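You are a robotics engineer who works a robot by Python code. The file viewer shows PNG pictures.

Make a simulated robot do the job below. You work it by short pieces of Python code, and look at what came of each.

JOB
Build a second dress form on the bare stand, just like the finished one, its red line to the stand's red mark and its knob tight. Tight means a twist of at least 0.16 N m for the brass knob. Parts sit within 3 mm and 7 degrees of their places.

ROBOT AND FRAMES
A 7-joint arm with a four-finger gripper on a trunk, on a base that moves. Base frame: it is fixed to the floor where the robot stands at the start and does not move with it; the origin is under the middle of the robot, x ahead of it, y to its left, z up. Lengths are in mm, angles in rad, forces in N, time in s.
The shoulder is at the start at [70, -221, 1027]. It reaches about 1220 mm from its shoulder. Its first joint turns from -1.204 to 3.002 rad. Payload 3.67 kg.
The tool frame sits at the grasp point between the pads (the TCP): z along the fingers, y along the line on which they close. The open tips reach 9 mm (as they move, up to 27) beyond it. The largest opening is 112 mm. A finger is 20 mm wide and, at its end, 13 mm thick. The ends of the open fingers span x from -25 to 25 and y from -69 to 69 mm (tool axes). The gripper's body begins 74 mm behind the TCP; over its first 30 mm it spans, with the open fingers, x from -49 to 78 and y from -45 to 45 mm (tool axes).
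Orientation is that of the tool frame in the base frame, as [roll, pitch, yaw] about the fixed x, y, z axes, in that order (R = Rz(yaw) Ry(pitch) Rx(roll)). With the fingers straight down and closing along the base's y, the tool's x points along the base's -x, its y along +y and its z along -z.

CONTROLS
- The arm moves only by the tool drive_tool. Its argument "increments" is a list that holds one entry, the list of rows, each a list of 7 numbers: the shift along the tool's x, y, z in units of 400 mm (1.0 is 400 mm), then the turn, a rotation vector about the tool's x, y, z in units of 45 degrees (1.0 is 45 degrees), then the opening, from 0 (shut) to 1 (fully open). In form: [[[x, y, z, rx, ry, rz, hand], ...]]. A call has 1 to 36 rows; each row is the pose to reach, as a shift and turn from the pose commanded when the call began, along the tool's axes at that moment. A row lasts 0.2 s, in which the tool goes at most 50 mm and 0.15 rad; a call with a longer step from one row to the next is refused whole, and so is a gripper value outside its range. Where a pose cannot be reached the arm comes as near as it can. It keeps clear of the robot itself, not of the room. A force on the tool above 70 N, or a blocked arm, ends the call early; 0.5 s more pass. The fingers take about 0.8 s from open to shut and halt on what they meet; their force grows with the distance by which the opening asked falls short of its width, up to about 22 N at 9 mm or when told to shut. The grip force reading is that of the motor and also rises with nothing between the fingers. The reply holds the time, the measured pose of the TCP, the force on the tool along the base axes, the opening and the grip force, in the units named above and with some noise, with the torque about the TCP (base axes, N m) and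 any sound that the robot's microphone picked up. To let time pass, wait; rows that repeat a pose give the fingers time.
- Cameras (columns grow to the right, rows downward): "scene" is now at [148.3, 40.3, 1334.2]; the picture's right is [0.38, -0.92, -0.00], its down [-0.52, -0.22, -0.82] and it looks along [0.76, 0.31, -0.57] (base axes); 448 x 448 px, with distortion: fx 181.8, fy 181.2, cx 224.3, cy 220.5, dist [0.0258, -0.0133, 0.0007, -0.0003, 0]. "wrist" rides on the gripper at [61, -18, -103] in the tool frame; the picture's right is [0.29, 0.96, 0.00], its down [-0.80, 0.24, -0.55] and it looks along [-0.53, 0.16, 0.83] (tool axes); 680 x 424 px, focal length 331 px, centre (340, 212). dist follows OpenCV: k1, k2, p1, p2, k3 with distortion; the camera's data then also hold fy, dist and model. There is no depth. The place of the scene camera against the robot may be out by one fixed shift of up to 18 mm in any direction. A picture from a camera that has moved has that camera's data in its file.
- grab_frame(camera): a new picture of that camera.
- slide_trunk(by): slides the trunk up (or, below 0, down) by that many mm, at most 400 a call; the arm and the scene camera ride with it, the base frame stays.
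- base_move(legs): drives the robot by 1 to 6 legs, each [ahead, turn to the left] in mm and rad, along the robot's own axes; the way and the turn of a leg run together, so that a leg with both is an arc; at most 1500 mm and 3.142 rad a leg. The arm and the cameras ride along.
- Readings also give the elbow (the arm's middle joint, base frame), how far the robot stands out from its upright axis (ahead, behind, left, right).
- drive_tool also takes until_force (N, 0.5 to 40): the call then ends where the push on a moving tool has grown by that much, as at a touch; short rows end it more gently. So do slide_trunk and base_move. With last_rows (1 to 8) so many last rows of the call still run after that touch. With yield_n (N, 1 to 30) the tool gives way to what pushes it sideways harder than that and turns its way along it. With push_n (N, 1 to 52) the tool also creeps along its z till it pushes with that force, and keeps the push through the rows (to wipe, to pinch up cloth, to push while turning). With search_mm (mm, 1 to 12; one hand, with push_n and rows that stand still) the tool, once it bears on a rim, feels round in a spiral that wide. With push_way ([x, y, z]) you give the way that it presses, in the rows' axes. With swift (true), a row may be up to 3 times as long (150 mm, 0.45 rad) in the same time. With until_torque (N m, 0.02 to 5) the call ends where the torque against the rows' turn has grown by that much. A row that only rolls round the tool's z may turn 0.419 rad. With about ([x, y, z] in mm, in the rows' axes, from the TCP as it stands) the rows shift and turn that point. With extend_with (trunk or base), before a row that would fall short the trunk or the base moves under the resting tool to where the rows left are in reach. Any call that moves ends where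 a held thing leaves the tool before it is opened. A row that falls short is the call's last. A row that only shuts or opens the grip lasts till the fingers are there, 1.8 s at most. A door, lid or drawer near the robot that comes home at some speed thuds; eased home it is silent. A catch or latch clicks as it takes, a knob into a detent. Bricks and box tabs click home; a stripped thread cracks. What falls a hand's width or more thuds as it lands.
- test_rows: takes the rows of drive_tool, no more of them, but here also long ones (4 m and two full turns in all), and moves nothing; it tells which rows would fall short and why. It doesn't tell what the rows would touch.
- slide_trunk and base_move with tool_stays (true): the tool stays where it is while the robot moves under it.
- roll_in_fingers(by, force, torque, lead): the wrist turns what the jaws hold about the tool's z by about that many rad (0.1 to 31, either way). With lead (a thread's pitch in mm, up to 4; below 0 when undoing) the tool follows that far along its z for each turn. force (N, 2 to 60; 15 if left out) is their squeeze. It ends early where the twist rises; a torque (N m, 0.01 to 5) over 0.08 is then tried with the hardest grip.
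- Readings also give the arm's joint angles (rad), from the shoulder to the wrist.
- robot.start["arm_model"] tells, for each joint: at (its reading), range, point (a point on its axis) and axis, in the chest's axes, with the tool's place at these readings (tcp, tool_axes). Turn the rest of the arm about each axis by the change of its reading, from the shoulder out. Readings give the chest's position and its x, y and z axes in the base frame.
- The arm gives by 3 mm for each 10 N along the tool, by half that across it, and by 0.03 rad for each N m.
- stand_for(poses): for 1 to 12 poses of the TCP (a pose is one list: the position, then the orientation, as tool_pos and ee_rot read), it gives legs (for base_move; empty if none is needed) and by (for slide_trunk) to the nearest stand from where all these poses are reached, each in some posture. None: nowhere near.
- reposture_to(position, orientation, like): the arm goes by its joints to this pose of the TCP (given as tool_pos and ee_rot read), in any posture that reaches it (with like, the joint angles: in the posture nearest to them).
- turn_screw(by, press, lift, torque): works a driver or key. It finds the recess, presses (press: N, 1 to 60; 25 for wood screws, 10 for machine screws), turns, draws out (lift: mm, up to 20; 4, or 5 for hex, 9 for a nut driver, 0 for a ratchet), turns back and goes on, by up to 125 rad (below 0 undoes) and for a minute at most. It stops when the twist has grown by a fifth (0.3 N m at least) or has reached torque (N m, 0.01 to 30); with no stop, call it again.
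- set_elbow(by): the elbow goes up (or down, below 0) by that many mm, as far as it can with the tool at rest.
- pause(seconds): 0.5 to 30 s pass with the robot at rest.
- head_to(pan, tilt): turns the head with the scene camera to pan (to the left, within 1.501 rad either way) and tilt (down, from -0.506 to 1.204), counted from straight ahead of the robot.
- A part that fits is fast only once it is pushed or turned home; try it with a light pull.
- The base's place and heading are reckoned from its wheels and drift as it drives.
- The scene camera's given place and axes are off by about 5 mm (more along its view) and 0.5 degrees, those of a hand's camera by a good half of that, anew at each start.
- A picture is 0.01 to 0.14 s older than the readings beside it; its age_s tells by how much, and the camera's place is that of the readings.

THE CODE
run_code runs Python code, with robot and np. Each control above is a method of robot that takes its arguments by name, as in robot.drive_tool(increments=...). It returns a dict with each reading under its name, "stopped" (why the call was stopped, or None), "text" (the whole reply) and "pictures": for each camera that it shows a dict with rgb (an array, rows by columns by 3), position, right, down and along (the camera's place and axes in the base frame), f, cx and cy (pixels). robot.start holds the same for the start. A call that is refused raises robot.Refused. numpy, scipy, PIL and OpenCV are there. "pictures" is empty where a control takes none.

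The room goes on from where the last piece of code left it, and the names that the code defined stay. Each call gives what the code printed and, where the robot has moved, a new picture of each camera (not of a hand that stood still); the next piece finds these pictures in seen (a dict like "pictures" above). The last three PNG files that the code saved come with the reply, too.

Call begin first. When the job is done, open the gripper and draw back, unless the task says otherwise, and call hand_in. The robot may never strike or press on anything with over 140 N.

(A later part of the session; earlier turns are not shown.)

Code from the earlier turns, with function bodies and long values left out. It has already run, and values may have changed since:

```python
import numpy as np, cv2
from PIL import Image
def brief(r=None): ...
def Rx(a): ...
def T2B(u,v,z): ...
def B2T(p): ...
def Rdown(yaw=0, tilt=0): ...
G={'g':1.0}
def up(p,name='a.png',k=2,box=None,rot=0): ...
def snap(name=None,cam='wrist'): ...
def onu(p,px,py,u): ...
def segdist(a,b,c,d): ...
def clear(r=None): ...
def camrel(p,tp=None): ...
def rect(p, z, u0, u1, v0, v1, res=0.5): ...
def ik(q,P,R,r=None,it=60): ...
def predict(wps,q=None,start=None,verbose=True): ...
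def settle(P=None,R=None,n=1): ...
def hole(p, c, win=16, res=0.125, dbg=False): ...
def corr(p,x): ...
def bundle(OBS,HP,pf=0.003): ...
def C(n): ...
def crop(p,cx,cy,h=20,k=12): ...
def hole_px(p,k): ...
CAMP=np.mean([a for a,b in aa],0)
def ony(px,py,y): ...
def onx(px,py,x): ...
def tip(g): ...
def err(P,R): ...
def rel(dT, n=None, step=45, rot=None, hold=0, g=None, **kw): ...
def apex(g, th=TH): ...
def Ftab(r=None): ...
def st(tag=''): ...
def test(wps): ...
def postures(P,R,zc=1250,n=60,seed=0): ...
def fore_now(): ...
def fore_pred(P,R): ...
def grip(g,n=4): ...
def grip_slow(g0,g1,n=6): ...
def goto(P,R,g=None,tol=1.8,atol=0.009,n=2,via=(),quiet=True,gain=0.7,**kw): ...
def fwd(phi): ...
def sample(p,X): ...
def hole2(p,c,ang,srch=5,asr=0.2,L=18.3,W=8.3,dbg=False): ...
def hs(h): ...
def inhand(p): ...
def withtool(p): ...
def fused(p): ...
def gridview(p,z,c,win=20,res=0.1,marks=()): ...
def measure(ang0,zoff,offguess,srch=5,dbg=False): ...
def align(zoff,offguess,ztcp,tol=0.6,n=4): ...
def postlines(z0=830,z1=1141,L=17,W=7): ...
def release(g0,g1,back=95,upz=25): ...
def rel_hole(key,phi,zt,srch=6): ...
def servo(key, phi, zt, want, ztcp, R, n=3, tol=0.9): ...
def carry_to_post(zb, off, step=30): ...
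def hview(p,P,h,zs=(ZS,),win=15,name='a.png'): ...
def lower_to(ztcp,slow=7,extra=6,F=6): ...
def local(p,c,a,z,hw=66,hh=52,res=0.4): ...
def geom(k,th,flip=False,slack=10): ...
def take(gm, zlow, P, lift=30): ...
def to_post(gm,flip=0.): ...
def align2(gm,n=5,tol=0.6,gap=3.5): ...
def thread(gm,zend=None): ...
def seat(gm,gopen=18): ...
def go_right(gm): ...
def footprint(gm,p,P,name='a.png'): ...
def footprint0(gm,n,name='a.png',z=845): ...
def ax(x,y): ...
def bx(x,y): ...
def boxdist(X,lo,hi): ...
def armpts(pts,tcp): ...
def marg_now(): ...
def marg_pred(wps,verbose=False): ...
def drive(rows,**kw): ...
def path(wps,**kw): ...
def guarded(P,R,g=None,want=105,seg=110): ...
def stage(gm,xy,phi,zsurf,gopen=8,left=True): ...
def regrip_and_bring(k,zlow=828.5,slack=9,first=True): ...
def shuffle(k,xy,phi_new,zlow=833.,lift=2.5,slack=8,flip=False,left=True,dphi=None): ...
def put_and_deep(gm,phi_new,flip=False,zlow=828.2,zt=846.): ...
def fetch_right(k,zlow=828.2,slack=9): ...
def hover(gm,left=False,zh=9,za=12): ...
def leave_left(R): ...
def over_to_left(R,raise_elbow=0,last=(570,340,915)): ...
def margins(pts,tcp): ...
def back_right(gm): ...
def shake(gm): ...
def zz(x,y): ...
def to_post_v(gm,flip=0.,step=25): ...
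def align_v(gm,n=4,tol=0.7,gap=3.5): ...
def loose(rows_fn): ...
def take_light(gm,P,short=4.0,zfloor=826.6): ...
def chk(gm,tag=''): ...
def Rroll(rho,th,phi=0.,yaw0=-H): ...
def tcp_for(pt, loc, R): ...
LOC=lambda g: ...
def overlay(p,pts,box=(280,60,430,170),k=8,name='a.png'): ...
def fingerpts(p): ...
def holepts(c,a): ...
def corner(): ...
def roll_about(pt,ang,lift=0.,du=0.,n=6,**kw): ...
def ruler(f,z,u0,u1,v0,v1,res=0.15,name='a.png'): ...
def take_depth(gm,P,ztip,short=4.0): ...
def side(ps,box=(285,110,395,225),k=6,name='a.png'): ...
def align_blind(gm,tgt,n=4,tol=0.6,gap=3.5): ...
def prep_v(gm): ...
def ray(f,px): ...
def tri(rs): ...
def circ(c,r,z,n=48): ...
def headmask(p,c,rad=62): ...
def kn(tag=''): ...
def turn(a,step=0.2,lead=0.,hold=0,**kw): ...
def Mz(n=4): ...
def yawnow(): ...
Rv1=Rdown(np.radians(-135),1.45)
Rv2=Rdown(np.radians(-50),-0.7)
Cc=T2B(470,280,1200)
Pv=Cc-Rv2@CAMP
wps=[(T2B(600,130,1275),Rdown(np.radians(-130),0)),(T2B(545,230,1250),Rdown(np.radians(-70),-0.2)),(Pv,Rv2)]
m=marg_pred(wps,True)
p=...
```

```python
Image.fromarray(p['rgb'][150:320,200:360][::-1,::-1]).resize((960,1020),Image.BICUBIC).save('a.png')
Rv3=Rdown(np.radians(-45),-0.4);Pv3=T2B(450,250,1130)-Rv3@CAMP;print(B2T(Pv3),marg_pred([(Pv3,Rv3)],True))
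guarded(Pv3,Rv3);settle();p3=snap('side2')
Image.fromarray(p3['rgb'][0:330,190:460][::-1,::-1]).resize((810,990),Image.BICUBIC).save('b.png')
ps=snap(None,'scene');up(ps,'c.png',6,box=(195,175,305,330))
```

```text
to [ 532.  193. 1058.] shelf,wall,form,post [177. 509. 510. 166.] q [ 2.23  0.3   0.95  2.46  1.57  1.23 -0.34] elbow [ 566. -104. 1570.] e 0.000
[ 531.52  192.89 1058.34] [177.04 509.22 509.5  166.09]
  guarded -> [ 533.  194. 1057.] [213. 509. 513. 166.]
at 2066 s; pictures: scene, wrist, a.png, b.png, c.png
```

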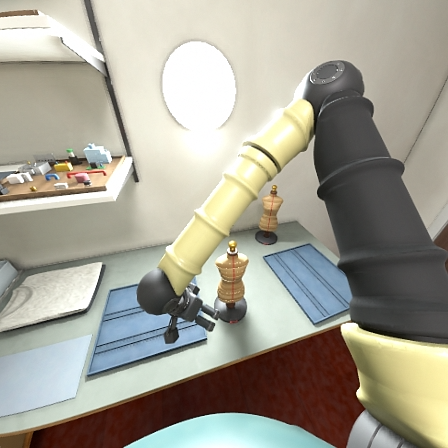

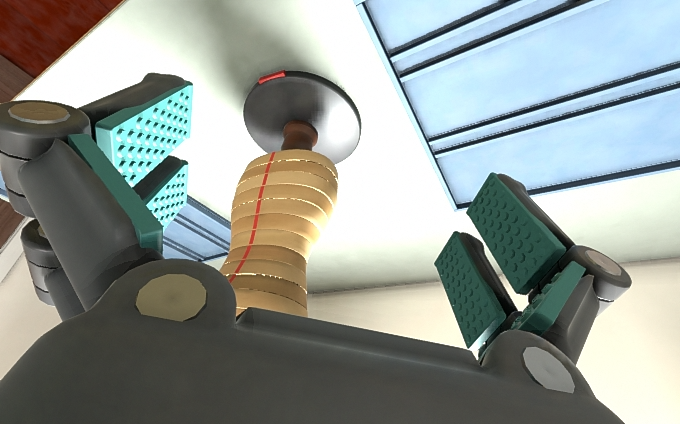

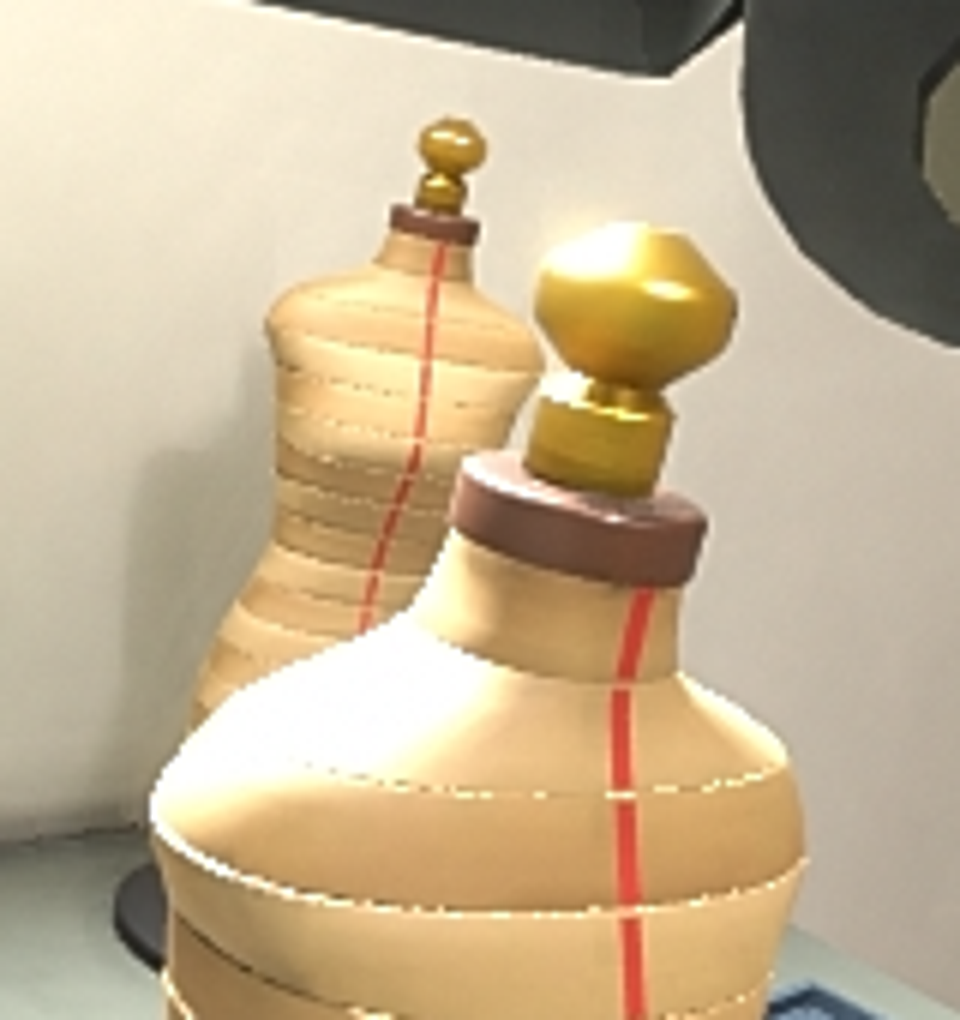

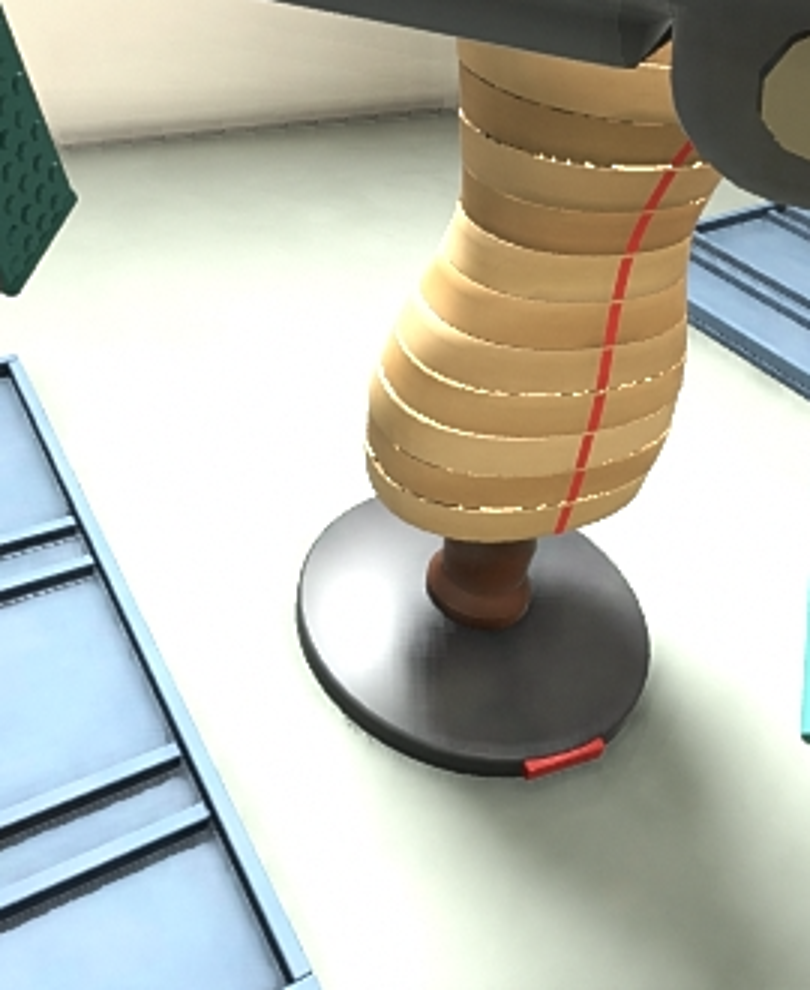

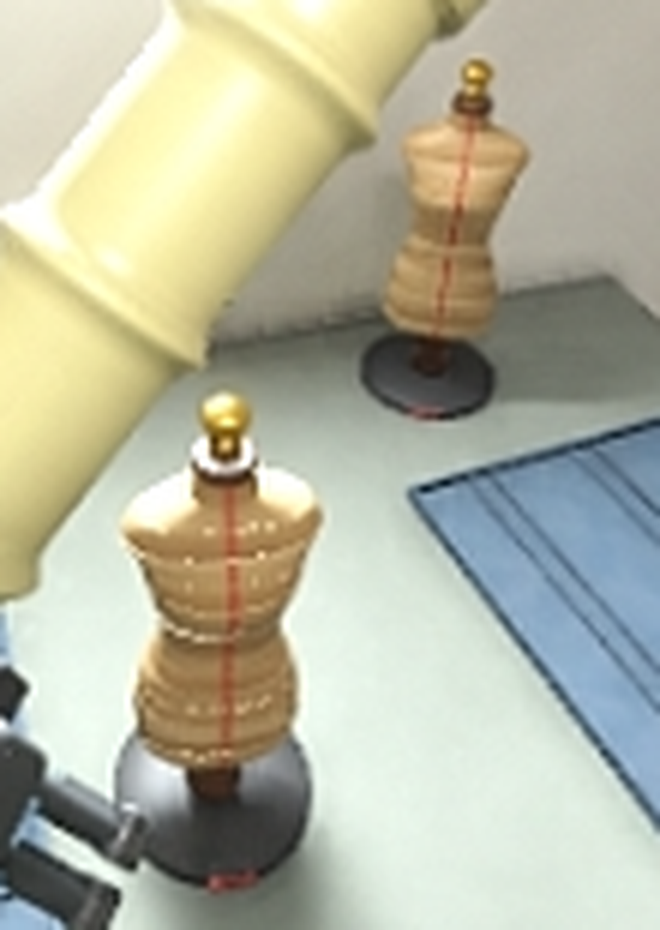

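```python
guarded(T2B(500,330,1130),Rdown(np.radians(-60),-0.15));settle();brief()
ps=snap(None,'scene');up(ps,'a.png',2)
```

```text
guarded -> [ 499.  329. 1130.] [158. 504. 531. 281.]
t 2069.2 pos [336.7, 494.1, 1129.6] rot [3.139, 0.145, 2.485] F [-0.5, -0.5, -0.4] M [0.01, 0.03, -0.01] open 111.9 ff 0.2 
  q [2.22, 0.211, 1.21, 2.272, 1.944, 1.182, -0.22] elbow [549.7, 165.4, 1579.1] chest [-17.9, 237.1, 1276.6] stopped None
   ['mean force: [0.01, -0.09, -0.32]', 'stops so far: 2, the hardest at 111 N']
at 2069 s; pictures: scene, wrist, a.png
```

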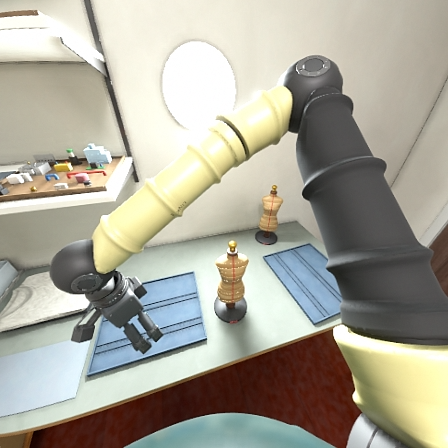

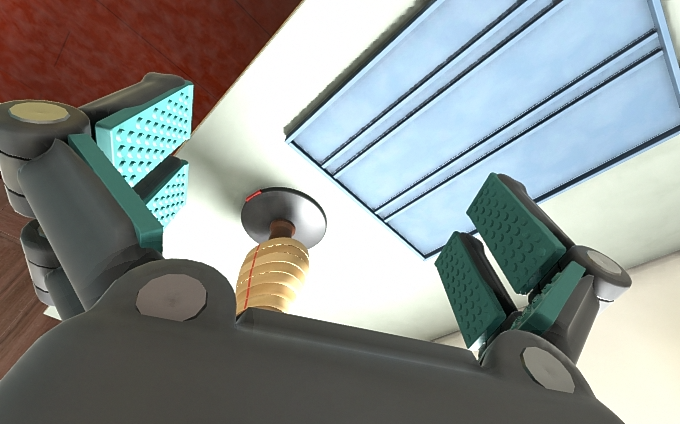

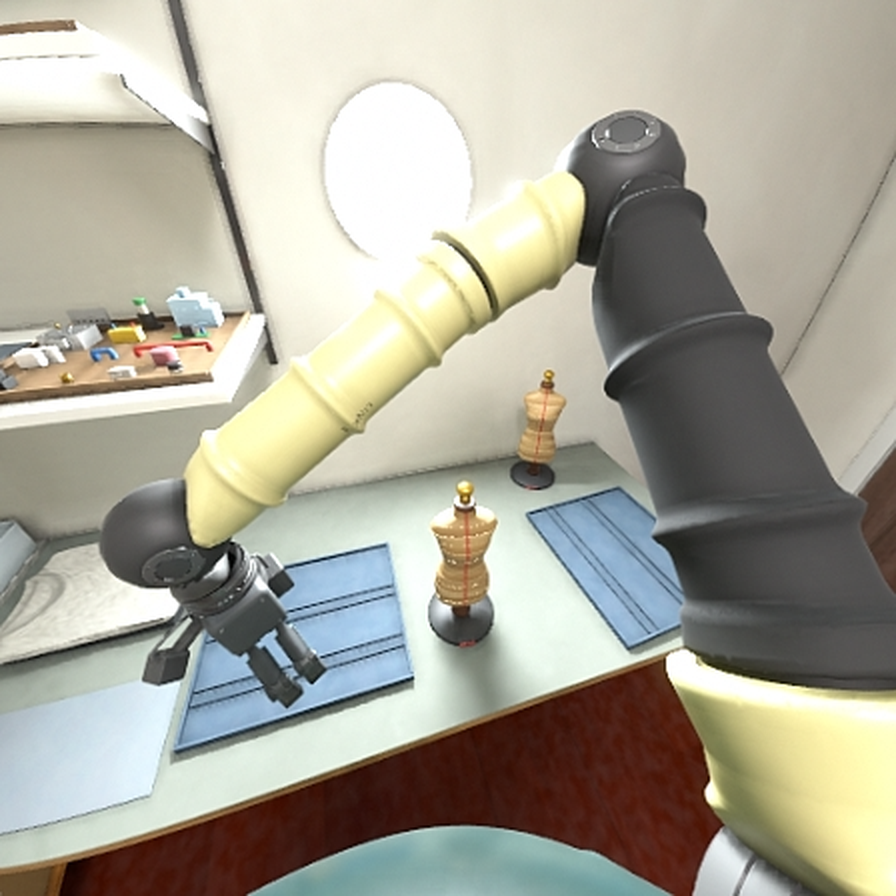

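Request:
hand_in()

```text
Handed in.
```

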